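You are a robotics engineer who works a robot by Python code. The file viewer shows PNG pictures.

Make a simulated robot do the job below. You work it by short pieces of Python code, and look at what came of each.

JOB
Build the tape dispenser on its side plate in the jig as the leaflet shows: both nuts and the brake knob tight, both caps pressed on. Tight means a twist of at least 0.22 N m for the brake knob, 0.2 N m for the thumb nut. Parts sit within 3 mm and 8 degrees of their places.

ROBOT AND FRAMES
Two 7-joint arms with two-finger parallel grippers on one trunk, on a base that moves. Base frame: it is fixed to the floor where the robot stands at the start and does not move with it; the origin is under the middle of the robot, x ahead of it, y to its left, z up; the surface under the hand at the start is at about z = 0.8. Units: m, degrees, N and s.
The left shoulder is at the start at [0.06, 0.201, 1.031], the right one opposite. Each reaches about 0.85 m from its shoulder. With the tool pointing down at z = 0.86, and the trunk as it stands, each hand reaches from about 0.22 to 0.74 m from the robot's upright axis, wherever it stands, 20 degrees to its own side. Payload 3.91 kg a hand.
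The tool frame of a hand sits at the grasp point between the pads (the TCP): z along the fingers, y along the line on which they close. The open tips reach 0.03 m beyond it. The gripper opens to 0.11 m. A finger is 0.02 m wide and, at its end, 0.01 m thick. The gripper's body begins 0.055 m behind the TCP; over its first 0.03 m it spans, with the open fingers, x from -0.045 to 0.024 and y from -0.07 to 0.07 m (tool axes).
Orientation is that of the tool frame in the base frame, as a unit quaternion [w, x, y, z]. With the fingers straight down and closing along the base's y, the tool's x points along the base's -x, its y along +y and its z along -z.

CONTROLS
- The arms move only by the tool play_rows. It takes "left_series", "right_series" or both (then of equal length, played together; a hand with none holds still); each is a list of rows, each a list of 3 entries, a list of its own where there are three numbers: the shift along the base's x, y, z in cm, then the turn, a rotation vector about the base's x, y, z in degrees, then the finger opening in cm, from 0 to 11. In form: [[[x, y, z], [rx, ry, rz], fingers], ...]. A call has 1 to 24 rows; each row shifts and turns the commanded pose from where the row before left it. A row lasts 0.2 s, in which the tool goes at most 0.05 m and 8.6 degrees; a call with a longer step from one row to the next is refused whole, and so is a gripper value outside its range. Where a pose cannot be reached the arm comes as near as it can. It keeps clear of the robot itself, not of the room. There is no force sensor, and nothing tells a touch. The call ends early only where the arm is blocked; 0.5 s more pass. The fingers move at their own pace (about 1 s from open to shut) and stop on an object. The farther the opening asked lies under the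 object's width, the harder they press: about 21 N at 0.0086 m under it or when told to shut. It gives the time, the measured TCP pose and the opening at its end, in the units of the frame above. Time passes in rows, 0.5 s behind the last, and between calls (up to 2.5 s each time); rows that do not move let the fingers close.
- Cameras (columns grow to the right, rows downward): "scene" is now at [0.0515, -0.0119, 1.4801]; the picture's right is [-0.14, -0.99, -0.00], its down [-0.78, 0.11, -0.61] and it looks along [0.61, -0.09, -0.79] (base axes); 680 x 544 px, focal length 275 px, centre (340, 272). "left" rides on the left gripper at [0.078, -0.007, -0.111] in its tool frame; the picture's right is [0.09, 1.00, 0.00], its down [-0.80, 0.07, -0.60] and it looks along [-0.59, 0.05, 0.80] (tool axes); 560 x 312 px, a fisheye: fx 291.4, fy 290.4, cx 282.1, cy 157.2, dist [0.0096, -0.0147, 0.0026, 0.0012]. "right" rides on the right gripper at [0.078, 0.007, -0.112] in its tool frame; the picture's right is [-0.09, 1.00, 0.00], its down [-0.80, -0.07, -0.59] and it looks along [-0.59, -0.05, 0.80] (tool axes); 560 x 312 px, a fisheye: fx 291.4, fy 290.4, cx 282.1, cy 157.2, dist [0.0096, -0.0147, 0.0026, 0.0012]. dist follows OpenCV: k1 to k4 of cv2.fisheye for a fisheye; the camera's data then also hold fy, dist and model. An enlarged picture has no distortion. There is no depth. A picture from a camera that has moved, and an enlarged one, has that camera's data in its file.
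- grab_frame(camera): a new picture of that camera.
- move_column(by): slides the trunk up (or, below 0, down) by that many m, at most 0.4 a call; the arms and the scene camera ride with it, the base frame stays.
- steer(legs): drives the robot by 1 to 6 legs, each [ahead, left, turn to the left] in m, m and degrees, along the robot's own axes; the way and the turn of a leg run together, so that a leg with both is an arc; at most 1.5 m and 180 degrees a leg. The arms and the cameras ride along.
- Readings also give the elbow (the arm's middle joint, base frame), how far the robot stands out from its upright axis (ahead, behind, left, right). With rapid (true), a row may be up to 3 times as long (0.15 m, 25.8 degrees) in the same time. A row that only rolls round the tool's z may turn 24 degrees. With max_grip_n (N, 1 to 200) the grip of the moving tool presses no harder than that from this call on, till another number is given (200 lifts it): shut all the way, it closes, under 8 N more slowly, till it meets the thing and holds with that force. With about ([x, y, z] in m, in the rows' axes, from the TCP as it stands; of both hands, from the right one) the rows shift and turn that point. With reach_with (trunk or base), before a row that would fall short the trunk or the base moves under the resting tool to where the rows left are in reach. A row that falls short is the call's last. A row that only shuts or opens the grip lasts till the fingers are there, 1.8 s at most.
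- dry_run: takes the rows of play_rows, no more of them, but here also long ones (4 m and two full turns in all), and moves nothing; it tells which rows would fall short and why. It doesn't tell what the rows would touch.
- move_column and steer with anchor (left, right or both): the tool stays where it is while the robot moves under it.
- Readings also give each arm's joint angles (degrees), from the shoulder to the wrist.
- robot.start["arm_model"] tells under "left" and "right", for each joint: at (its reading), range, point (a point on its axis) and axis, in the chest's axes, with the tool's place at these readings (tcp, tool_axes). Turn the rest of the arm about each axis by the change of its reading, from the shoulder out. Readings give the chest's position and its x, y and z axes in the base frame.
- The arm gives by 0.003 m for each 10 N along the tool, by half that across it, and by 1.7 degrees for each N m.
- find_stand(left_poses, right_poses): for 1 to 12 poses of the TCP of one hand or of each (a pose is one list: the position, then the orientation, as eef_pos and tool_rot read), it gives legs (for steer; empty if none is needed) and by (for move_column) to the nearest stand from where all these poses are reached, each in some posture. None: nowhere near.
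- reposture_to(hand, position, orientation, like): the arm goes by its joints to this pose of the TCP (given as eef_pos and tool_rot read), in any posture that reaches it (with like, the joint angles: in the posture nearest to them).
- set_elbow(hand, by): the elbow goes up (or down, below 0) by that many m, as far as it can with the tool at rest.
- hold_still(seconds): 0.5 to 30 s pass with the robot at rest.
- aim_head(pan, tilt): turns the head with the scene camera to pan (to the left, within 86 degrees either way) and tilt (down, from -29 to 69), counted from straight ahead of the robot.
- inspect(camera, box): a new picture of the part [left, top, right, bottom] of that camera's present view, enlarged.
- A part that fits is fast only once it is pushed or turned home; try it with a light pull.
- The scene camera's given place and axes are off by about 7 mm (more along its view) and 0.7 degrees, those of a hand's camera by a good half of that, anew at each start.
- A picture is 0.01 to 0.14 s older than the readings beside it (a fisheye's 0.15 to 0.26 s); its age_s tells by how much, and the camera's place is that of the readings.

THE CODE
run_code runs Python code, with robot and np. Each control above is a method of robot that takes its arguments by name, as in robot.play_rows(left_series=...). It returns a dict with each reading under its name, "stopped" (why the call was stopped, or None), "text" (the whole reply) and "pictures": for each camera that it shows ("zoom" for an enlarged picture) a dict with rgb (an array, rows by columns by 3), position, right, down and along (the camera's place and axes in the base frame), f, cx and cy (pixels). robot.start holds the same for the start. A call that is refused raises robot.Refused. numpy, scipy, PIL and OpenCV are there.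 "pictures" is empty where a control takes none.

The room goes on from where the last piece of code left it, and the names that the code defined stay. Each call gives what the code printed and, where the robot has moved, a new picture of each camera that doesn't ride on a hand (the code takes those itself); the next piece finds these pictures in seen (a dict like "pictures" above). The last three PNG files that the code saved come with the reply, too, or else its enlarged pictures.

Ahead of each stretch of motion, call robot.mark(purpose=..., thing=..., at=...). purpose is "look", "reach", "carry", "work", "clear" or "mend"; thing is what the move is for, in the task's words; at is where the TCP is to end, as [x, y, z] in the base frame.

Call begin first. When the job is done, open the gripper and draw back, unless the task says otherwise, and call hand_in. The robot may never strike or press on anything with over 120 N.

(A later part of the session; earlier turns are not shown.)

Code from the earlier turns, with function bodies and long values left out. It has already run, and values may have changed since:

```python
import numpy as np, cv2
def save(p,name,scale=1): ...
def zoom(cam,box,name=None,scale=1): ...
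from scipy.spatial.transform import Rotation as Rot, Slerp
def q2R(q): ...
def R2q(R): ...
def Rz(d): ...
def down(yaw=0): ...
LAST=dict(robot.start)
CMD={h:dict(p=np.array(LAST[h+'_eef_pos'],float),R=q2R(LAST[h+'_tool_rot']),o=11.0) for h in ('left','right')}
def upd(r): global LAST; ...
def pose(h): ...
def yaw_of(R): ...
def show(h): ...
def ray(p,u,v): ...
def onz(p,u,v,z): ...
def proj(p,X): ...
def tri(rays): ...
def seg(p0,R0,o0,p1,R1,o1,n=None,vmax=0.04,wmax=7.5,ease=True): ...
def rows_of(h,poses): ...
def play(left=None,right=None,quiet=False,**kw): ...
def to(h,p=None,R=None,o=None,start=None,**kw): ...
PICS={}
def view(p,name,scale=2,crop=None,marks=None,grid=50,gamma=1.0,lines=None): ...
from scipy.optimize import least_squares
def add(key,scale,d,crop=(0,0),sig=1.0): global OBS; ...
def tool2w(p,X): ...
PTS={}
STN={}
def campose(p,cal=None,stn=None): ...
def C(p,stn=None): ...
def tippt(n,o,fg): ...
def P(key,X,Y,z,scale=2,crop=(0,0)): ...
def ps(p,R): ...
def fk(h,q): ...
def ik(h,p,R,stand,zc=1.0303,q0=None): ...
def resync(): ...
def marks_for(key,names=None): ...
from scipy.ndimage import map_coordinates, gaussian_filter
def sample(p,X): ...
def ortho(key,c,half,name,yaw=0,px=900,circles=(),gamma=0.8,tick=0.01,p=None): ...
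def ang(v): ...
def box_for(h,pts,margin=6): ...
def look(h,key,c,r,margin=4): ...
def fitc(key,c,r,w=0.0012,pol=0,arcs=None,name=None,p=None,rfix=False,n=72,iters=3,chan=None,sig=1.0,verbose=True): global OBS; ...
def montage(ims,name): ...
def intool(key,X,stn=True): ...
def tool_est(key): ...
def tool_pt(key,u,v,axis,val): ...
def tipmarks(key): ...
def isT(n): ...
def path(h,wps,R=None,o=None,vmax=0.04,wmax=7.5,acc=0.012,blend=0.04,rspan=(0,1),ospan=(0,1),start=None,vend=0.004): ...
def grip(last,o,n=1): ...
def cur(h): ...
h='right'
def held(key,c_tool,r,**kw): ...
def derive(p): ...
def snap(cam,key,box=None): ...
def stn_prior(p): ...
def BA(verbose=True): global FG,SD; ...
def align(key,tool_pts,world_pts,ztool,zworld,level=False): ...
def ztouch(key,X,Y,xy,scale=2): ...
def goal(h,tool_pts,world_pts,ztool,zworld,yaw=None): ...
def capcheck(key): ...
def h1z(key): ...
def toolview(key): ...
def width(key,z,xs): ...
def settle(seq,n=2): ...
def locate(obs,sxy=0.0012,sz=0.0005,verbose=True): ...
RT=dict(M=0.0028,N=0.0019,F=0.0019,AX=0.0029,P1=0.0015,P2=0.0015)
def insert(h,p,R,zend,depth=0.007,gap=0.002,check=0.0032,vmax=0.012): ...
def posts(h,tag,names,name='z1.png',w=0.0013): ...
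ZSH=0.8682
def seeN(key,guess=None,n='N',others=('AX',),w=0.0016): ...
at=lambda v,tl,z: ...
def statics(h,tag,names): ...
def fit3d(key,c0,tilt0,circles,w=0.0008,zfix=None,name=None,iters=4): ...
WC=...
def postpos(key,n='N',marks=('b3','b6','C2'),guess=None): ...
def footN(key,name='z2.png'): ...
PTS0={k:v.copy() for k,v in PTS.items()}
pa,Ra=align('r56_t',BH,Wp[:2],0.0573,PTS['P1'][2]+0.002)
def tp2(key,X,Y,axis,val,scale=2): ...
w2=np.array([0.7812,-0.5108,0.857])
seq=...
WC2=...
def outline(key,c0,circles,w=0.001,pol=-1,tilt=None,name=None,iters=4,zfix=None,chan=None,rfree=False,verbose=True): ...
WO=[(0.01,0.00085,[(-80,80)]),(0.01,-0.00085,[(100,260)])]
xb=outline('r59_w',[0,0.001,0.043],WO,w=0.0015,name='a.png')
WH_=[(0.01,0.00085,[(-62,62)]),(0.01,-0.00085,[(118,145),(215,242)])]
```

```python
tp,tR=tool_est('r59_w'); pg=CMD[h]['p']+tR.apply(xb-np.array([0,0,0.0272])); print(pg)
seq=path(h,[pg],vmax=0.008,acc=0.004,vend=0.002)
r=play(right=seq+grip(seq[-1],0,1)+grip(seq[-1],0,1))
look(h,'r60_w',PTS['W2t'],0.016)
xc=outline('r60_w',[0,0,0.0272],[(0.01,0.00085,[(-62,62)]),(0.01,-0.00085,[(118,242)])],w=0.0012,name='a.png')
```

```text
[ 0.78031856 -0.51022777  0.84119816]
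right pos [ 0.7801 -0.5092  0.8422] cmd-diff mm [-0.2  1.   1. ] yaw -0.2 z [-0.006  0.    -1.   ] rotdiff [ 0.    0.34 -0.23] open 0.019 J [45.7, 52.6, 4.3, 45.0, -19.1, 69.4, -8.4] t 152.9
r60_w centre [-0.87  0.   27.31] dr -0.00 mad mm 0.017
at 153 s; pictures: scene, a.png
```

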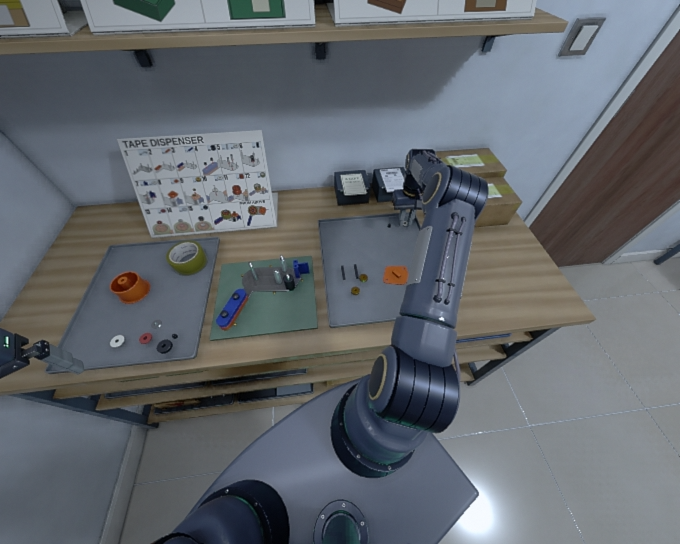

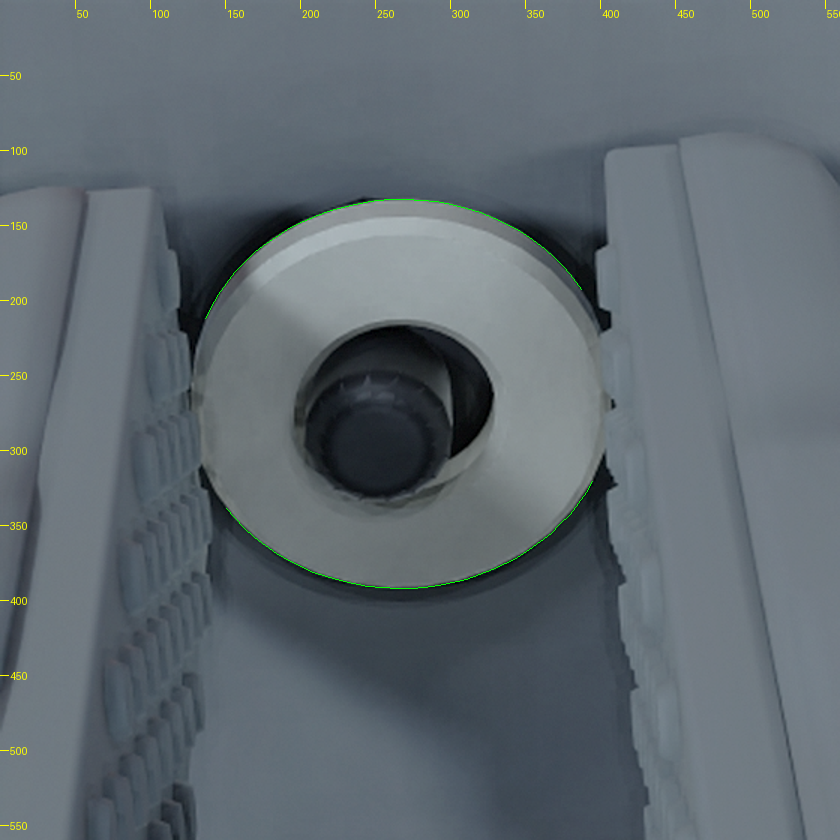

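```python
ph,Rh=goal(h,xc,PTS['N'],xc[2]+0.0015,PTS['N'][2]+0.003,yaw=0); print(ph)
robot.mark(purpose='carry',thing='second small white washer',at=[float(ph[0]),float(ph[1]),0.894])
p0=CMD[h]['p'].copy(); p1=p0+[0,-0.0007,0.010]
seq=path(h,[p0+[0,-0.0007,0.002],p1],vmax=0.005,acc=0.003,blend=0.002,vend=0.003)
seq+=path(h,[[p1[0],p1[1],0.935],[ph[0],ph[1],0.945],ph],start=seq[-1],blend=0.03,vend=0.003)
r=play(right=settle(seq))
snap(h,'r61'); look(h,'r61_w',PTS['N']+[0,0,0.003],0.016)
xd=outline('r61_w',xc,[(0.01,0.00085,[(-62,62)]),(0.01,-0.00085,[(118,242)])],w=0.0008,name='a.png',pol=0)
view('r61','b.png',2,gamma=0.7,marks=marks_for('r61',['N','M','b4','P1','P2','F','b3','b5','AX','b6','C1','C2']))
```

```text
[ 0.54931459 -0.11920941  0.91431961]
right pos [ 0.5493 -0.1191  0.9154] cmd-diff mm [-0.   0.1  1.1] yaw -0.2 z [-0.004 -0.002 -1.   ] rotdiff [-0.11  0.23 -0.23] open 0.019 J [-0.4, 32.5, 8.7, 99.3, -30.2, 55.5, 57.1] t 158.0
r61_w centre [-1.65 -0.06 28.99] dr -0.00 mad mm 0.036
at 158 s; pictures: scene, a.png, b.png
```

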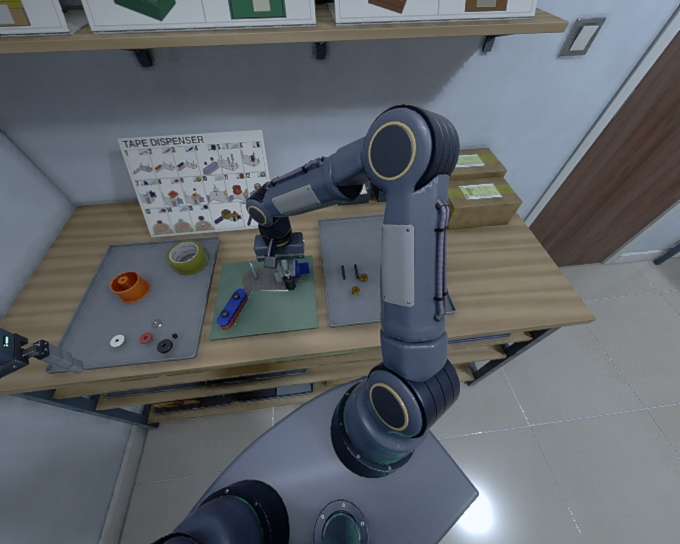

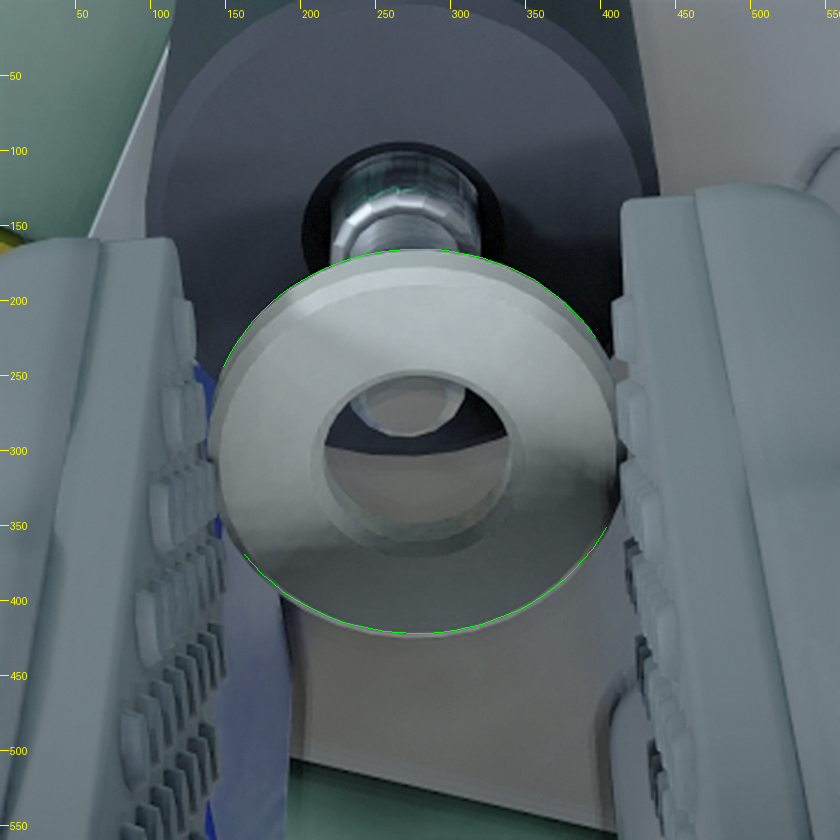

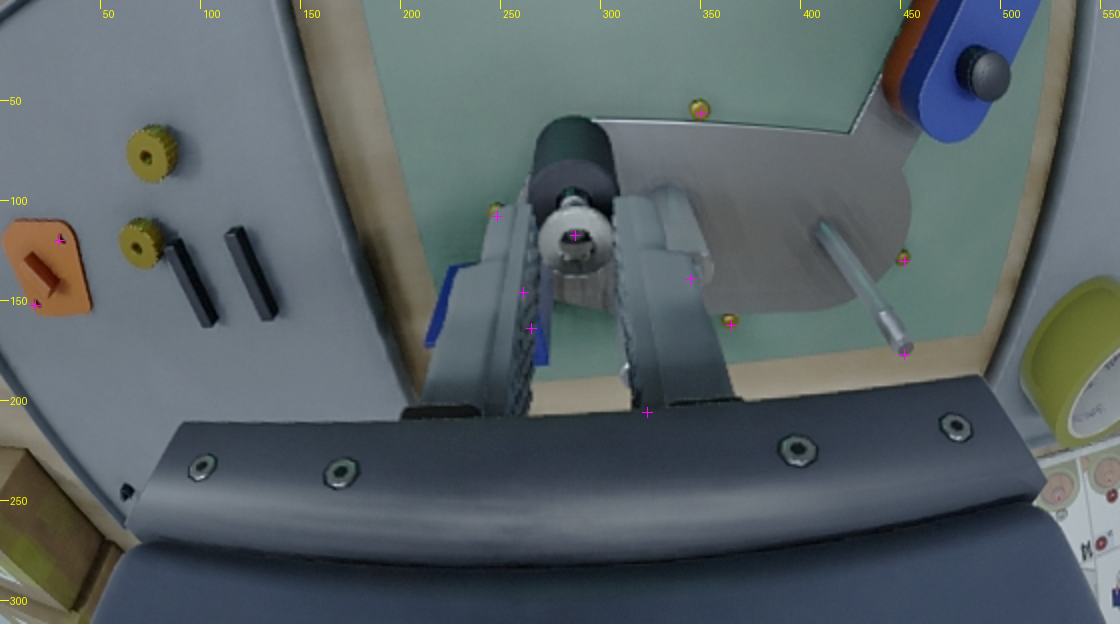

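```python
xd=outline('r61_w',xc,[(0.01,0.00085,[(-62,62)],0),(0.01,-0.00085,[(150,210)],1)],w=0.0003,name='a.png',iters=2)
xe=outline('r61_w',xc,[(0.01,0.00085,[(-62,62)],0)],w=0.0003,zfix=xc[2],iters=2)
ob=statics(h,'r61',('b3','b6','b5','C2','C1')); locate(ob,sz=0.001)
look(h,'r61N',PTS['N']-[0,0,0.007],0.009)
cN,rN=fitc('r61N',PTS['N']+[0,0,0],0.002,w=0.0008,arcs=[(100,260)]); print((intool('r61N',cN)*1000).round(2),(cN-PTS['N'])*1000)
cS,rS=fitc('r61N',np.r_[cN[:2],ZSH-0.0005],0.004,w=0.0006,arcs=[(-85,85)]); print((intool('r61N',cS)*1000).round(2))
montage([ortho('r61N',cN,0.006,None,px=500,circles=[(cN,rN)],tick=.002),ortho('r61N',cS,0.008,None,px=500,circles=[(cS,rS)],tick=.002)],'b.png')
```

```text
r61_w centre [-1.65 -0.03 29.01] dr -0.00 mad mm 0.018
r61_w centre [-0.86  0.04 27.31] dr -0.00 mad mm 0.016
fit r61b3 [ 0.53894 -0.07191  0.81479] d 5.77 mad 0.059 n 72
fit r61b6 [0.60878 0.02623 0.81551] d 5.72 mad 0.025 n 72
fit r61b5 [ 0.63731 -0.05548  0.81531] d 5.80 mad 0.033 n 72
fit r61C2 [ 0.59312 -0.46011  0.80828] d 4.90 mad 0.115 n 64
fit r61C1 [ 0.55609 -0.4017   0.80868] d 7.28 mad 0.270 n 72
located; residual mm [ 0.07  0.55  0.   -0.22 -0.03  0.08  0.09  0.2  -0.12 -1.46] off [0.2 1.  2.2] tilt [-0.0035 -0.0015]
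fit r61N [ 0.54962 -0.11871  0.88351] d 5.96 mad 0.011 n 31
[-0.26 -0.45 32.96] [-0.5591399   0.09443028  0.        ]
fit r61N [ 0.5493  -0.11876  0.8677 ] d 7.73 mad 0.073 n 34
[ 1.000e-02 -4.800e-01  4.878e+01]
at 158 s; pictures: t.png, z1.png, b.png
```

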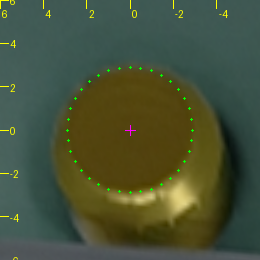

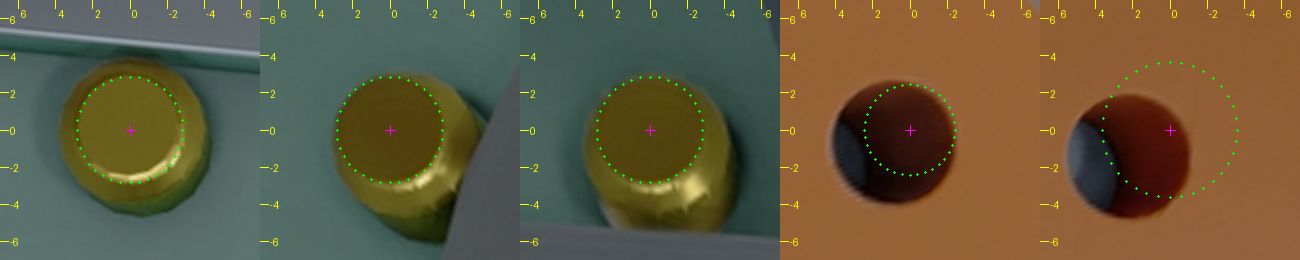

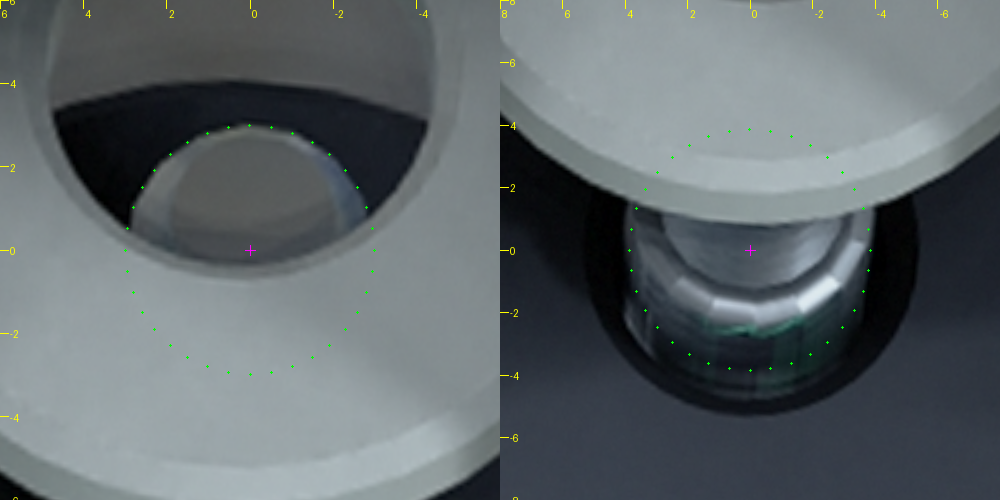

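```python
xd=outline('r61_w',xc,[(0.01,0.00085,[(-62,62)],0),(0.01,-0.00085,[(140,220)],-1)],w=0.00025,iters=2,name='c.png')
ob=ob[:0]+[(k,n,P(k,*proj(C(k),c),PTS[n][2],scale=1)) for k,n,c in []]
ob=statics(h,'r61',('b3','b6','b5'))
ims=[]
for n,dd in (('C2',(-0.0007,0.0012,0)),('C1',(-0.001,0.0025,0))):
    k='r61'+n; c,r=fitc(k,PTS[n]+dd,0.00335,w=0.003,pol=1,iters=5); ob.append((k,n,c)); ims.append(ortho(k,c,0.007,None,px=300,circles=[(c,r)],tick=.002))
montage(ims,'a.png'); locate(ob,sz=0.001)
cN,rN=fitc('r61N',PTS['N']+[0.0002,0,0],0.002,w=0.0004,arcs=[(100,260)],rfix=True); print((intool('r61N',cN)*1000).round(2),(cN-PTS['N'])*1000)
cB,rB=fitc('r61N',PTS['N']+[0.0002,0,-0.0015],0.003,w=0.0006,arcs=[(100,260)],rfix=True,pol=-1); print((intool('r61N',cB)*1000).round(2),(cB-PTS['N'])*1000)
montage([ortho('r61N',cN,0.006,None,px=500,circles=[(cN,rN)],tick=.002),ortho('r61N',np.r_[cN[:2],ZSH],0.008,None,px=500,circles=[(np.r_[cN[:2],ZSH],0.004),(np.r_[cN[:2],ZSH],0.003)],tick=.002)],'b.png')
```

```text
r61_w centre [-9.100e-01  2.000e-02  2.742e+01] dr -0.00 mad mm 0.024
fit r61b3 [ 0.53962 -0.07146  0.81479] d 5.78 mad 0.053 n 72
fit r61b6 [0.6097  0.02677 0.81551] d 5.73 mad 0.023 n 72
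fit r61b5 [ 0.6383  -0.05516  0.81531] d 5.82 mad 0.032 n 72
fit r61C2 [ 0.59315 -0.4615   0.80828] d 6.60 mad 0.032 n 72
fit r61C1 [ 0.55516 -0.40118  0.80868] d 6.63 mad 0.017 n 72
located; residual mm [ 0.2   0.48 -0.05 -0.15 -0.01  0.01  0.21  0.07 -0.9  -0.11] off [0.3 0.9 2.5] tilt [-0.0048 -0.0022]
fit r61N [ 0.55096 -0.11907  0.88351] d 4.00 mad 0.031 n 23
[-1.49 -0.66 33.32] [ 0.77587519 -0.26684214  0.        ]
fit r61N [ 0.55074 -0.11893  0.88201] d 6.00 mad 0.015 n 30
[-1.27 -0.52 34.83] [ 0.55847672 -0.12864763 -1.5       ]
at 158 s; pictures: z1.png, a.png, b.png
```

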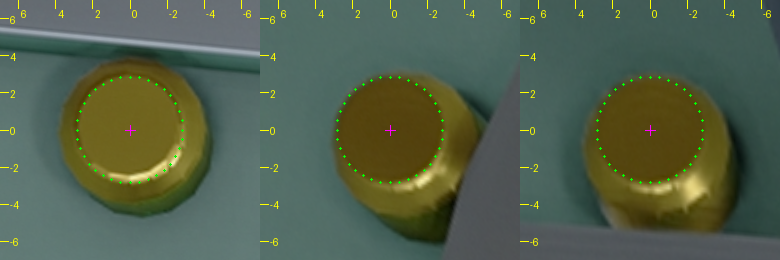

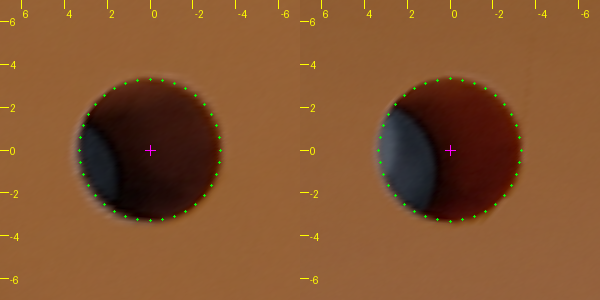

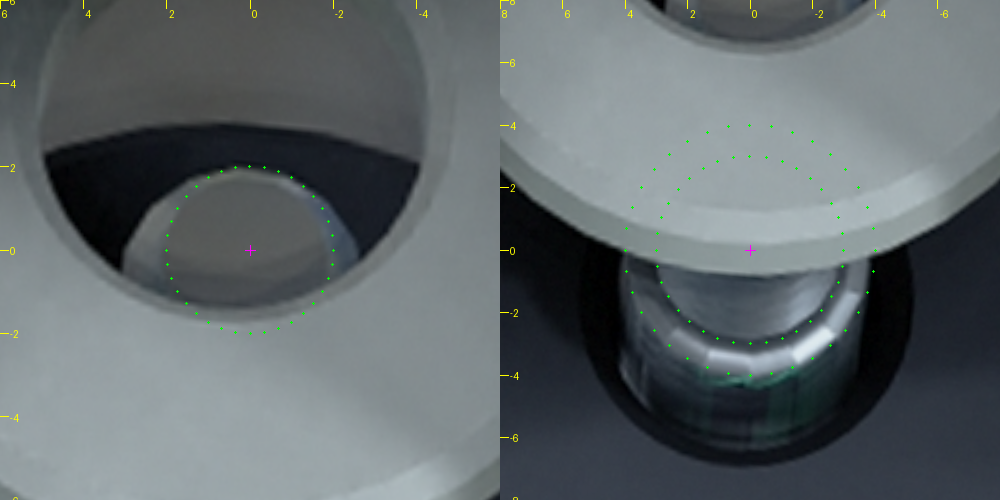

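```python
oA=posts(h,'r61',['AX'],name='a.png',w=0.003)
uvN=proj(C('r61N'),cB); uvA=proj(C('r61AX'),oA[0][2])
print('map dist',np.linalg.norm((PTS0['N']-PTS0['AX'])[:2]))
for dz in (-0.002,-0.001,0,0.001,0.002):
    a=P('r61N',*uvN,cB[2]+dz,scale=1); b=P('r61AX',*uvA,PTS['AX'][2]+dz,scale=1); print(dz,np.linalg.norm((a-b)[:2]).round(5),(intool('r61N',a)*1000).round(2),((b-PTS0['AX'])*1000).round(2),((a-PTS0['N'])*1000).round(2))
for k in ('r39','r50b3','r51b3','r41N','r42_w','r44_w','r45_w','r52'):
    p=PICS[k]; print(k,((tool_est(k)[0]-p['cp'])*1000).round(1),((p['rp']-p['cp'])*1000).round(1),(p['cam'],p['t']) in STN)
print([k for k in PICS if k.startswith(('r39','r4','r50','r51'))])
```

```text
fit r61AX [ 0.59201 -0.01747  0.8946 ] d 5.89 mad 0.015 n 72
map dist 0.10968526934887626
-0.002 0.11133 [-2.39 -0.57 36.82] [ 0.88  2.13 -2.  ] [ 0.96  0.32 -3.5 ]
-0.001 0.11045 [-1.85 -0.53 35.82] [-0.03  1.37 -1.  ] [ 0.43  0.36 -2.5 ]
0 0.10956 [-1.32 -0.49 34.83] [-0.94  0.62  0.  ] [-0.1  0.4 -1.5]
0.001 0.10867 [-0.79 -0.45 33.83] [-1.85 -0.14  1.  ] [-0.62  0.45 -0.5 ]
0.002 0.10779 [-0.25 -0.41 32.83] [-2.76 -0.9   2.  ] [-1.15  0.49  0.5 ]
r39 [-0.1  0.9 -0.1] [-0.8  2.4  0.2] True
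r50b3 [0.1 1.1 0.5] [0.  1.  1.3] True
r51b3 [-0.6  1.1  0.8] [0.1 0.4 0.6] True
r41N [ 0.1 -0.1  1.5] [-0.4  0.5  1.5] True
r42_w [-0.1  0.4  3.7] [-0.3  0.3  4.3] True
r44_w [-0.1  0.6  0.6] [-0.1 -0.1  1. ] True
r45_w [-0.4  0.2  0.4] [0.2 0.7 0.8] True
r52 [-0.5 -0.6  1.8] [-0.6  1.   0.6] False
['r4', 'r4_h', 'r4_h1', 'r4_t', 'r39', 'r39_w', 'r39AX', 'r40_w', 'r40N', 'r40AX', 'r41N', 'r41AX', 'r41_w', 'r42_w', 'r42b3', 'r42b6', 'r42C1', 'r42C2', 'r42_b', 'r43_w', 'r43b3', 'r43b6', 'r43C2', 'r43N', 'r44_w', 'r44b3', 'r44b6', 'r44C2', 'r44N', 'r45_w', 'r45b3', 'r45b6', 'r45C2', 'r45N', 'r46_w', 'r47_w', 'r48_t', 'r48', 'r48C1', 'r48b4', 'r49_t', 'r49C1', 'r49b4', 'r50b3', 'r50b6', 'r50C2', 'r50_b', 'r50AX', 'r50xb3', 'r50xb6', 'r50xC2', 'r50x_b', 'r51b3', 'r51b6', 'r51C2', 'r51_b']
at 158 s; pictures: a.png
```

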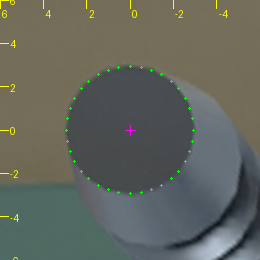

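```python
WZ=np.array([-0.00089,0.00002,0.02735])
def npos(tag,n='N',marks=('b3','b6','b5','C2','C1'),w=0.002):
    ob=statics(h,tag,[m for m in marks if m[0]=='b']); ims=[ortho(k,c,0.007,None,px=200,circles=[(c,0.00285)],tick=.002) for k,_,c in ob]
    if len(ob)>1: locate(ob,sz=0.001,verbose=False); ob=statics(h,tag,[m for m in marks if m[0]=='b'])
    for m in marks:
        if m[0]=='C':
            k=tag+m; look(h,k,PTS[m],0.008); c,r=fitc(k,PTS[m],0.00335,w=0.003,pol=1,iters=5); ob.append((k,m,c)); ims.append(ortho(k,c,0.007,None,px=200,circles=[(c,r)],tick=.002))
    locate(ob,sz=0.001); out={}
    for m in (n,'AX'):
        o=posts(h,tag,[m],name='t.png',w=w)[0]; out[m]=o; ims.append(ortho(o[0],o[2],0.006,None,px=200,circles=[(o[2],RT.get(m,0.0028))],tick=.002))
    montage(ims,'a.png')
    uN=proj(C(out[n][0]),out[n][2]); uA=proj(C(out['AX'][0]),out['AX'][2]); D0=np.linalg.norm((PTS0[n]-PTS0['AX'])[:2])
    dd=[np.linalg.norm((P(out[n][0],*uN,PTS[n][2]+dz,scale=1)-P(out['AX'][0],*uA,PTS['AX'][2]+dz,scale=1))[:2]) for dz in (0,0.001)]
    dz=(D0-dd[0])/(dd[1]-dd[0])*0.001; v0=intool(out[n][0],out[n][2]); v1=intool(out[n][0],P(out[n][0],*uN,PTS[n][2]+dz,scale=1))
    print('post in tool by pins',(v0*1000).round(2),'by axle distance',(v1*1000).round(2),'shift',((out[n][2]-PTS0[n])*1000).round(2))
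    return (v0+v1)/2
tp,tR=tool_est('r61N'); pn=CMD[h]['p']+tR.apply([-0.00135-WZ[0],-0.00052-WZ[1],0])*[1,1,0]
r=play(right=settle(path(h,[pn-[0,0,0.002],pn-[0,0,0.0178]],vmax=0.006,acc=0.003,blend=0.001,vend=0.002)))
v=npos('r62')
look(h,'r62_w',PTS['N']-[0,0,0.008],0.016); xd=outline('r62_w',WZ,[(0.01,0.00085,[(-62,62)],0),(0.01,-0.00085,[(120,240)],-1)],w=0.00025,iters=2,name='b.png')
print('gap to shoulder',v[2]+PTS['N'][2]-ZSH-WZ[2]-0.0015)
```

```text
right pos [ 0.5506 -0.1191  0.8997] cmd-diff mm [0.8 0.7 3.2] yaw -0.2 z [-0.004 -0.002 -1.   ] rotdiff [-0.11  0.23 -0.23] open 0.019 J [1.2, 34.4, 9.5, 99.9, -32.1, 53.3, 58.3] t 159.3
fit r62b3 [ 0.53959 -0.07109  0.81479] d 5.40 mad 0.039 n 71
fit r62b6 [0.60901 0.02681 0.81551] d 5.72 mad 0.037 n 72
fit r62b5 [ 0.63757 -0.05482  0.81531] d 5.76 mad 0.041 n 72
fit r62b3 [ 0.53978 -0.07152  0.81479] d 5.78 mad 0.049 n 72
fit r62b6 [0.60959 0.02673 0.81551] d 5.74 mad 0.042 n 72
fit r62b5 [ 0.63835 -0.0551   0.81531] d 5.79 mad 0.050 n 72
fit r62C2 [ 0.59403 -0.46178  0.80828] d 6.60 mad 0.033 n 72
fit r62C1 [ 0.55589 -0.4014   0.80868] d 6.62 mad 0.029 n 72
located; residual mm [ 0.12  0.4  -0.05 -0.16 -0.02  0.02  0.24  0.07 -0.91 -0.12] off [ 0.8 -0.4  2.2] tilt [-0.0062 -0.0026]
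fit r62N [ 0.55102 -0.11897  0.88351] d 4.05 mad 0.029 n 68
fit r62AX [ 0.59211 -0.01589  0.8946 ] d 5.93 mad 0.082 n 72
post in tool by pins [-0.57  1.26 15.2 ] by axle distance [ 0.15  1.33 13.97] shift [0.14 0.34 0.  ]
r62_w centre [-0.91  0.   27.44] dr -0.00 mad mm 0.011
gap to shoulder 0.0010517109002454047
at 159 s; pictures: scene, t.png, a.png, b.png
```

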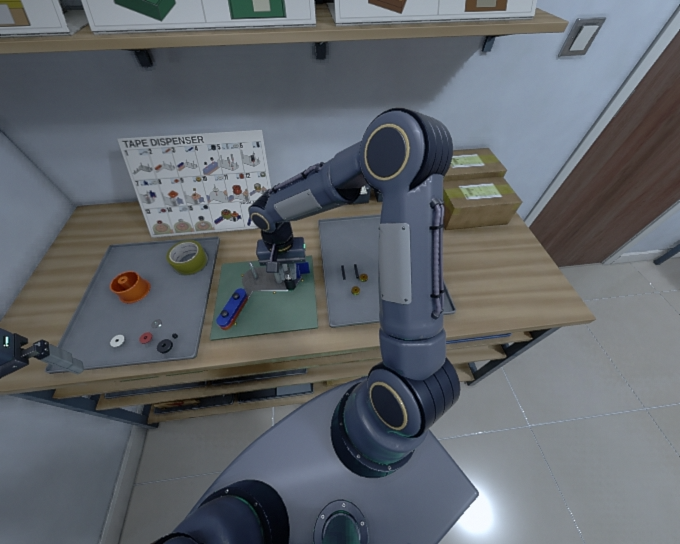

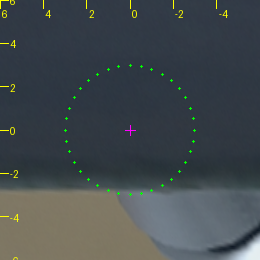

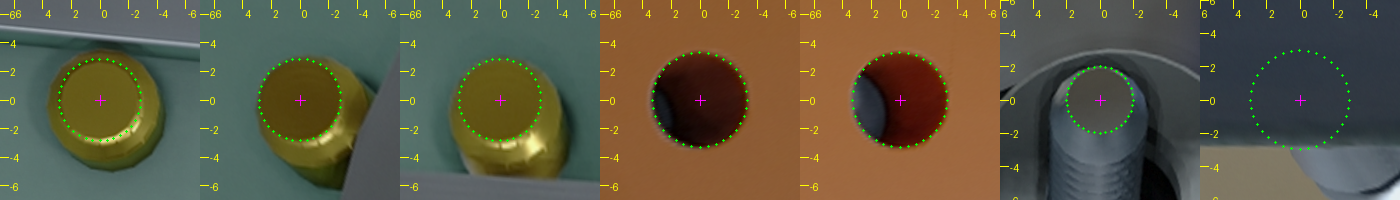

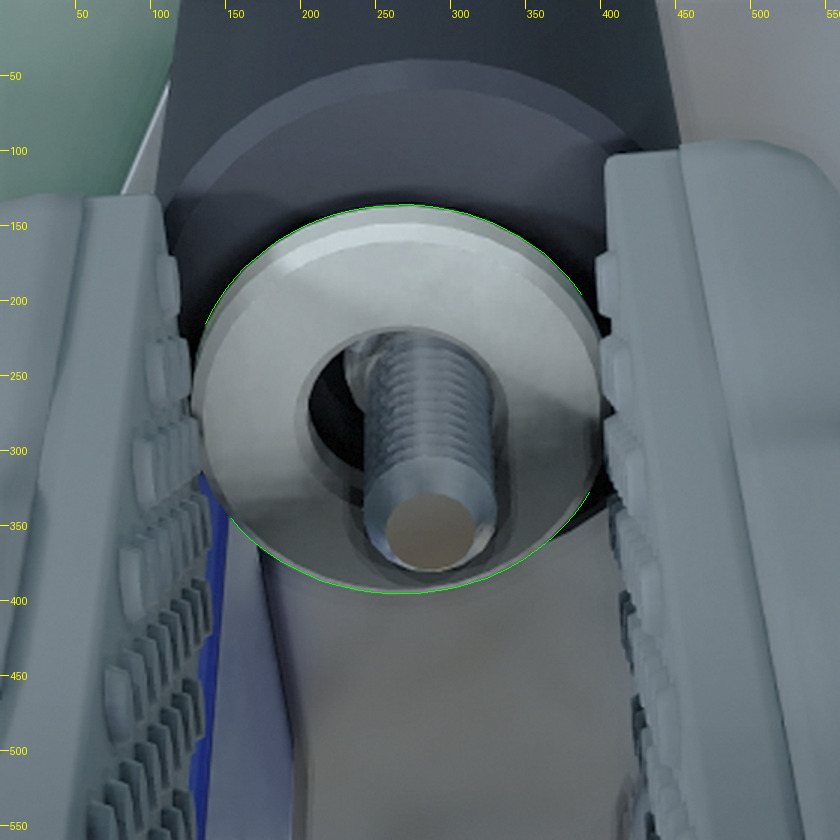

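```python
def npos(tag,n='N',marks=('b3','b6','b5','C2','C1'),w=0.002):
    ob=statics(h,tag,[m for m in marks if m[0]=='b'])
    if len(ob)>1: locate(ob,sz=0.001,verbose=False); ob=statics(h,tag,[m for m in marks if m[0]=='b'])
    ims=[ortho(k,c,0.007,None,px=200,circles=[(c,0.00285)],tick=.002) for k,_,c in ob]
    for m in marks:
        if m[0]=='C':
            k=tag+m; look(h,k,PTS[m],0.008); c,r=fitc(k,PTS[m],0.00335,w=0.003,pol=1,iters=5); ob.append((k,m,c)); ims.append(ortho(k,c,0.007,None,px=200,circles=[(c,r)],tick=.002))
    locate(ob,sz=0.001)
    o=posts(h,tag,[n],name='t.png',w=w)[0]; ims.append(ortho(o[0],o[2],0.006,None,px=200,circles=[(o[2],RT.get(n,0.0028))],tick=.002))
    montage(ims,'a.png'); v0=intool(o[0],o[2])
    print('post in tool',(v0*1000).round(2),'shift',((o[2]-PTS0[n])*1000).round(2))
    return v0
PTS['N']=PTS0['N']+[0.0001,0.00035,0]
pn=CMD[h]['p']+np.array([-0.0003,0.0011,-0.0005])
r=play(right=settle([(pn,CMD[h]['R'],0)],1))
v=npos('r63')
look(h,'r63_w',PTS['N']-[0,0,0.008],0.016); xd=outline('r63_w',WZ,[(0.01,0.00085,[(-62,62)],0),(0.01,-0.00085,[(120,240)],-1)],w=0.00025,iters=2,name='b.png')
print('gap to shoulder',v[2]+PTS['N'][2]-ZSH-WZ[2]-0.0015)
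```

```text
right pos [ 0.5502 -0.1183  0.8992] cmd-diff mm [0.7 0.4 3.2] yaw -0.2 z [-0.006 -0.002 -1.   ] rotdiff [-0.11  0.34 -0.23] open 0.019 J [1.0, 34.6, 9.4, 99.9, -32.1, 53.2, 58.5] t 160.0
fit r63b3 [ 0.54    -0.07079  0.81479] d 5.37 mad 0.018 n 71
fit r63b6 [0.60981 0.02739 0.81551] d 5.74 mad 0.043 n 72
fit r63b5 [ 0.63839 -0.05455  0.81531] d 5.81 mad 0.041 n 72
fit r63b3 [ 0.53981 -0.07153  0.81479] d 5.77 mad 0.047 n 72
fit r63b6 [0.6096  0.02673 0.81551] d 5.73 mad 0.043 n 72
fit r63b5 [ 0.63833 -0.05511  0.81531] d 5.79 mad 0.040 n 72
fit r63C2 [ 0.594   -0.46155  0.80828] d 6.60 mad 0.034 n 72
fit r63C1 [ 0.55591 -0.40129  0.80868] d 6.63 mad 0.029 n 72
located; residual mm [ 0.12  0.38 -0.06 -0.17 -0.01  0.03  0.24  0.09 -0.87 -0.14] off [ 1.  -1.   2.7] tilt [-0.0064 -0.0026]
fit r63N [ 0.55108 -0.119    0.88351] d 4.06 mad 0.030 n 68
post in tool [-0.73  0.73 15.24] shift [0.2  0.31 0.  ]
r63_w centre [-0.93  0.   27.48] dr -0.00 mad mm 0.014
gap to shoulder 0.0017054575638715693
at 160 s; pictures: scene, t.png, a.png, b.png
```

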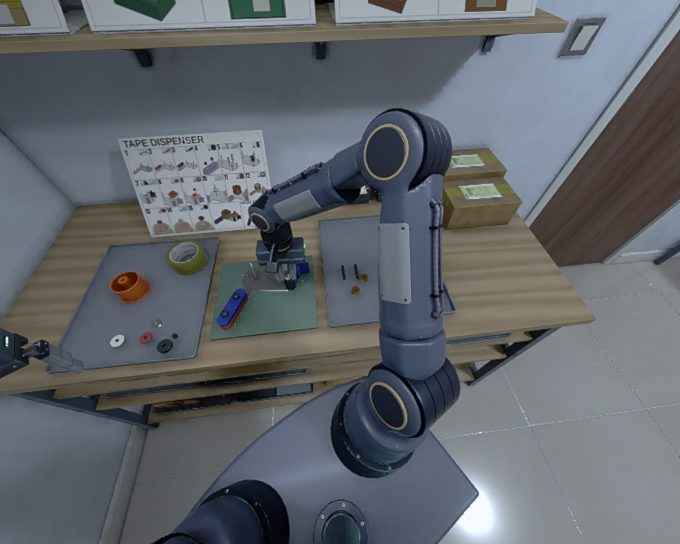

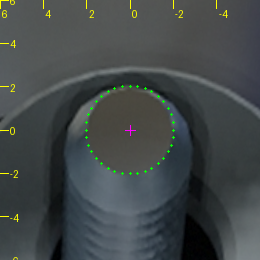

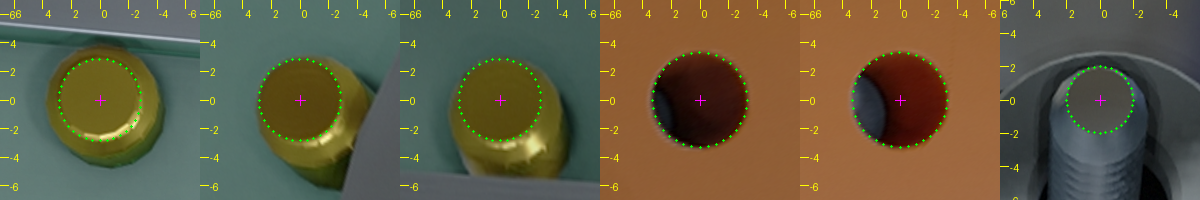

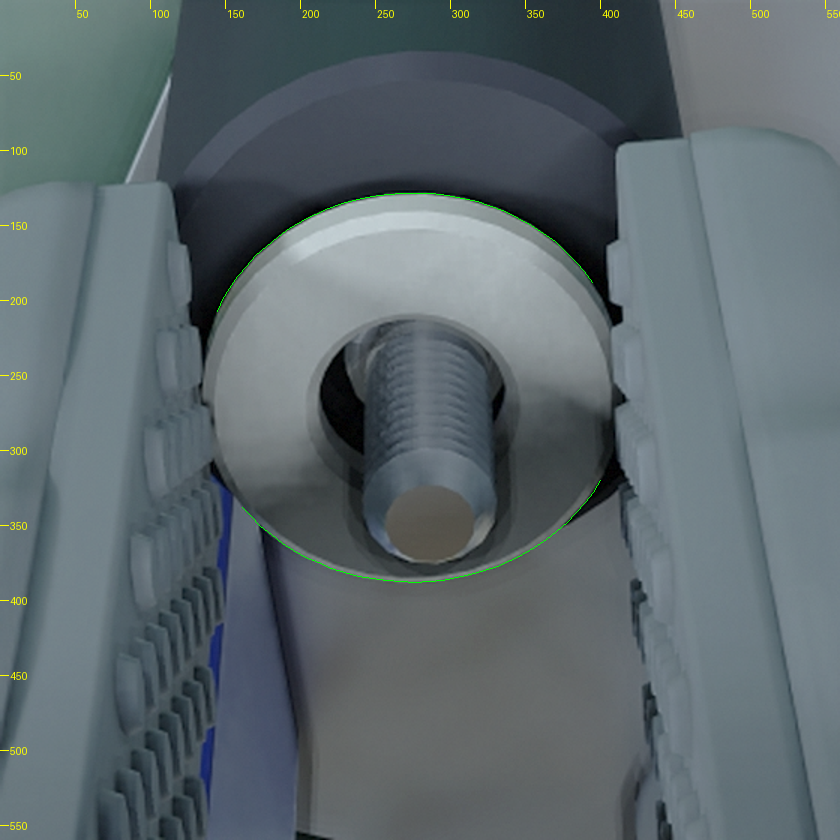

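```python
pn=CMD[h]['p']+np.array([-0.0002,0.00075,-0.0002])
r=play(right=settle([(pn,CMD[h]['R'],0),(pn-[0,0,0.0008],CMD[h]['R'],0)],1),max_grip_n=3)
v=npos('r64')
look(h,'r64_w',PTS['N']-[0,0,0.008],0.016); xd=outline('r64_w',WZ,[(0.01,0.00085,[(-62,62)],0),(0.01,-0.00085,[(120,240)],-1)],w=0.00025,iters=2,name='b.png')
print('gap to shoulder',v[2]+PTS['N'][2]-ZSH-WZ[2]-0.0015)
```

```text
right pos [ 0.5506 -0.1175  0.8965] cmd-diff mm [1.3 0.4 1.5] yaw -0.5 z [ 0.004 -0.004 -1.   ] rotdiff [-0.23 -0.23 -0.46] open 0.0194 J [0.6, 34.6, 9.2, 100.2, -32.6, 52.8, 59.1] t 160.7
fit r64b3 [ 0.53939 -0.07032  0.81479] d 5.43 mad 0.020 n 69
fit r64b6 [0.60999 0.02907 0.81551] d 5.80 mad 0.035 n 72
fit r64b5 [ 0.63904 -0.05383  0.81531] d 5.89 mad 0.040 n 72
fit r64b3 [ 0.54002 -0.07144  0.81479] d 5.37 mad 0.017 n 70
fit r64b6 [0.6096  0.02673 0.81551] d 5.72 mad 0.033 n 72
fit r64b5 [ 0.6384  -0.05511  0.81531] d 5.82 mad 0.040 n 72
fit r64C2 [ 0.59389 -0.46189  0.80828] d 6.60 mad 0.034 n 72
fit r64C1 [ 0.55575 -0.40141  0.80868] d 6.63 mad 0.017 n 72
located; residual mm [ 0.12  0.18 -0.08 -0.1   0.    0.    0.27  0.07 -0.91 -0.11] off [ 0.1 -0.5  2.2] tilt [ 0.0018 -0.0045]
fit r64N [ 0.55084 -0.11904  0.88351] d 3.93 mad 0.011 n 67
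post in tool [-1.48 -0.61 13.7 ] shift [-0.04  0.26  0.  ]
r64_w centre [-0.62  0.03 26.87] dr -0.00 mad mm 0.031
gap to shoulder 0.0001645371901574529
at 161 s; pictures: scene, t.png, a.png, b.png
```

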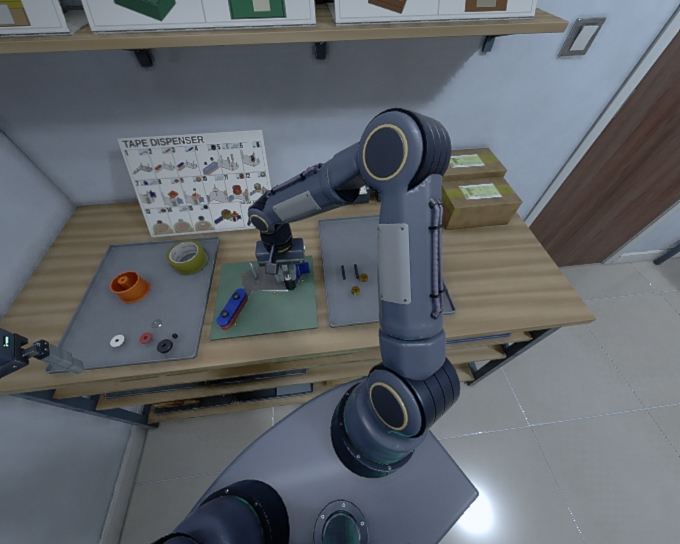

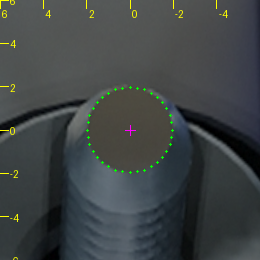

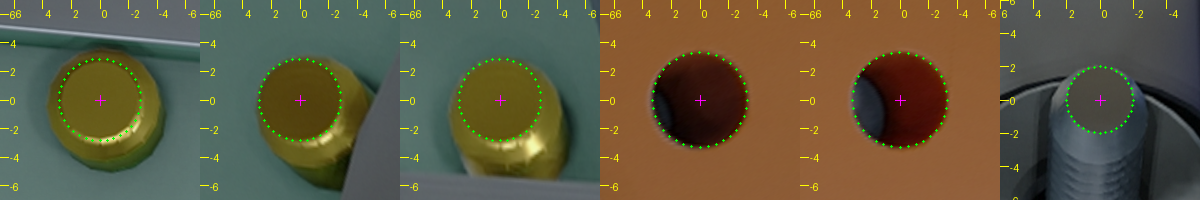

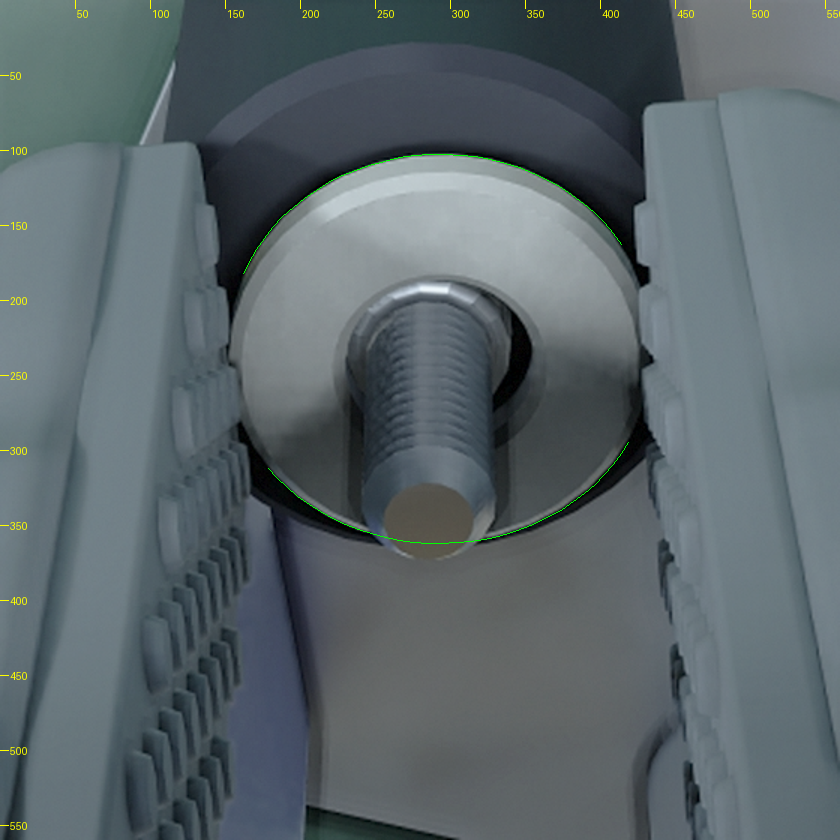

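```python
pn=CMD[h]['p']+np.array([0.0001,-0.0003,-0.001])
r=play(right=settle([(pn,CMD[h]['R'],0),(pn-[0,0,0.001],CMD[h]['R'],0)],1))
v=npos('r65')
look(h,'r65_w',PTS['N']-[0,0,0.008],0.016); xd=outline('r65_w',WZ,[(0.01,0.00085,[(-62,62)],0),(0.01,-0.00085,[(120,150),(210,240)],-1)],w=0.00025,iters=2,name='b.png')
print('gap to shoulder',v[2]+PTS['N'][2]-ZSH-WZ[2]-0.0015)
```

```text
right pos [ 0.5482 -0.1177  0.8953] cmd-diff mm [-1.2  0.5  2.3] yaw -0.5 z [ 0.004 -0.004 -1.   ] rotdiff [-0.23 -0.23 -0.46] open 0.0194 J [0.6, 34.8, 9.1, 100.4, -32.8, 52.4, 59.3] t 161.5
fit r65b3 [ 0.53891 -0.07158  0.81479] d 5.50 mad 0.048 n 72
fit r65b6 [0.60842 0.02647 0.81551] d 5.72 mad 0.037 n 72
fit r65b5 [ 0.63701 -0.05525  0.81531] d 5.82 mad 0.040 n 72
fit r65b3 [ 0.5401  -0.07134  0.81479] d 5.60 mad 0.050 n 72
fit r65b6 [0.60962 0.02674 0.81551] d 5.73 mad 0.033 n 72
fit r65b5 [ 0.63832 -0.05509  0.81531] d 5.84 mad 0.040 n 72
fit r65C2 [ 0.59336 -0.46073  0.80828] d 6.59 mad 0.033 n 72
fit r65C1 [ 0.55539 -0.40049  0.80868] d 6.60 mad 0.028 n 72
located; residual mm [ 0.15  0.11 -0.08 -0.05  0.01 -0.    0.24  0.07 -0.96 -0.08] off [-0.4  0.   2.6] tilt [ 0.003 -0.005]
fit r65N [ 0.55074 -0.11899  0.88351] d 3.94 mad 0.013 n 68
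post in tool [-1.69 -0.73 12.12] shift [-0.14  0.32  0.  ]
r65_w centre [-6.800e-01  1.000e-02  2.699e+01] dr -0.00 mad mm 0.025
gap to shoulder -0.0014105062941844452
at 162 s; pictures: scene, t.png, a.png, b.png
```

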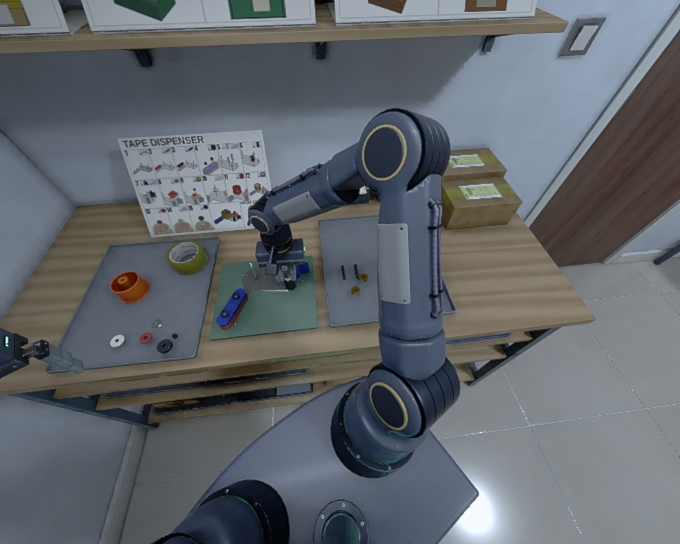

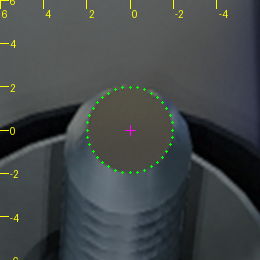

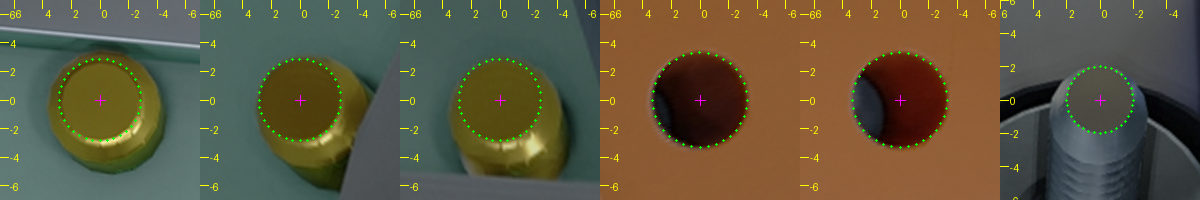

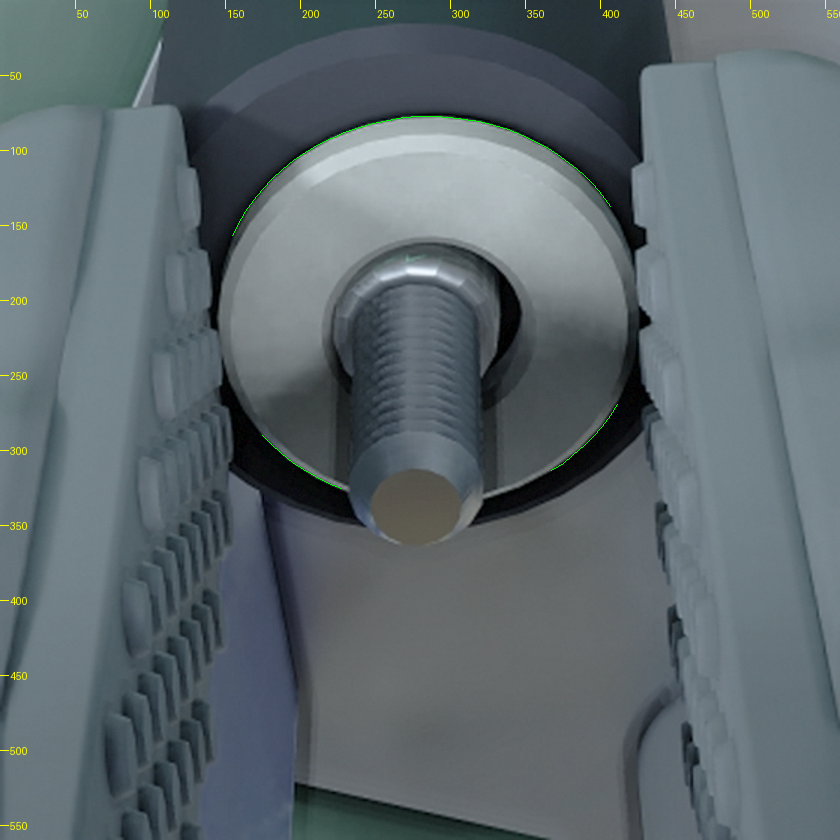

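```python
cc=(PTS['C1']+PTS['C2'])/2
look(h,'r65cov',cc,0.055); view('r65cov','a.png',1.6,gamma=0.8)
print([k for k in PICS if 'cov' in k.lower() or k.startswith('s_')])
for k,p in PICS.items():
    if p['cam']=='right' and 'dist' not in p and p['rgb'].shape[0]>300:
        try:
            u=proj(C(k),cc); a=C(k); d=np.linalg.norm(cc-a['position'])
            if (cc-a['position'])@a['along']>0 and 30<u[0]<a['rgb'].shape[1]-30 and 30<u[1]<a['rgb'].shape[0]-30: print(k,np.round(u),round(d,3),round(a['f']/d/1000,1),a['position'].round(3))
        except Exception as e: pass
```

```text
['s_wash', 's_jig', 's_trayR', 's_rf', 's_lf', 's_low', 's_tape', 'r65cov']
r0_trayA [462. 409.] 0.528 1.9 [ 0.313 -0.219  1.214]
r0_trayB [119. 326.] 0.528 1.8 [ 0.313 -0.219  1.214]
r0_fa [291. 376.] 0.528 3.3 [ 0.313 -0.219  1.214]
r1_far [306. 180.] 0.476 1.1 [ 0.429 -0.231  1.214]
r4_t [485. 454.] 0.535 1.6 [0.412 0.038 1.004]
r14_t [396. 392.] 0.537 1.5 [0.45  0.056 0.993]
r25_ro [354. 479.] 0.325 4.4 [ 0.385 -0.247  0.996]
r42C1 [180. 465.] 0.384 5.4 [ 0.478 -0.114  0.999]
r42C2 [371. 136.] 0.384 5.4 [ 0.478 -0.114  0.999]
r43C2 [372. 130.] 0.384 5.4 [ 0.477 -0.114  0.999]
r44C2 [376. 131.] 0.386 5.4 [ 0.476 -0.114  1.003]
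r45C2 [367. 121.] 0.383 5.5 [ 0.477 -0.114  0.998]
r48C1 [ 48. 421.] 0.257 8.1 [ 0.401 -0.388  0.992]
r50C2 [377. 141.] 0.405 5.2 [ 0.478 -0.114  1.039]
r50xC2 [377. 141.] 0.405 5.2 [ 0.478 -0.114  1.039]
r51C2 [377. 124.] 0.395 5.3 [ 0.478 -0.114  1.022]
r61C2 [383. 124.] 0.396 5.3 [ 0.478 -0.113  1.02 ]
r61C1 [196. 439.] 0.396 5.3 [ 0.478 -0.113  1.02 ]
r62C2 [401. 115.] 0.385 5.4 [ 0.479 -0.115  1.002]
r62C1 [201. 449.] 0.385 5.4 [ 0.479 -0.115  1.002]
r63C2 [397. 121.] 0.385 5.4 [ 0.479 -0.114  1.002]
r63C1 [207. 450.] 0.385 5.4 [ 0.479 -0.114  1.002]
r64C2 [342. 128.] 0.386 5.4 [ 0.477 -0.113  1.   ]
r64C1 [174. 450.] 0.386 5.4 [ 0.477 -0.113  1.   ]
r65C2 [372. 110.] 0.385 5.4 [ 0.476 -0.112  0.999]
r65C1 [198. 441.] 0.385 5.4 [ 0.476 -0.112  0.999]
r65cov [239. 291.] 0.385 3.3 [ 0.476 -0.112  0.999]
at 162 s; pictures: a.png
```

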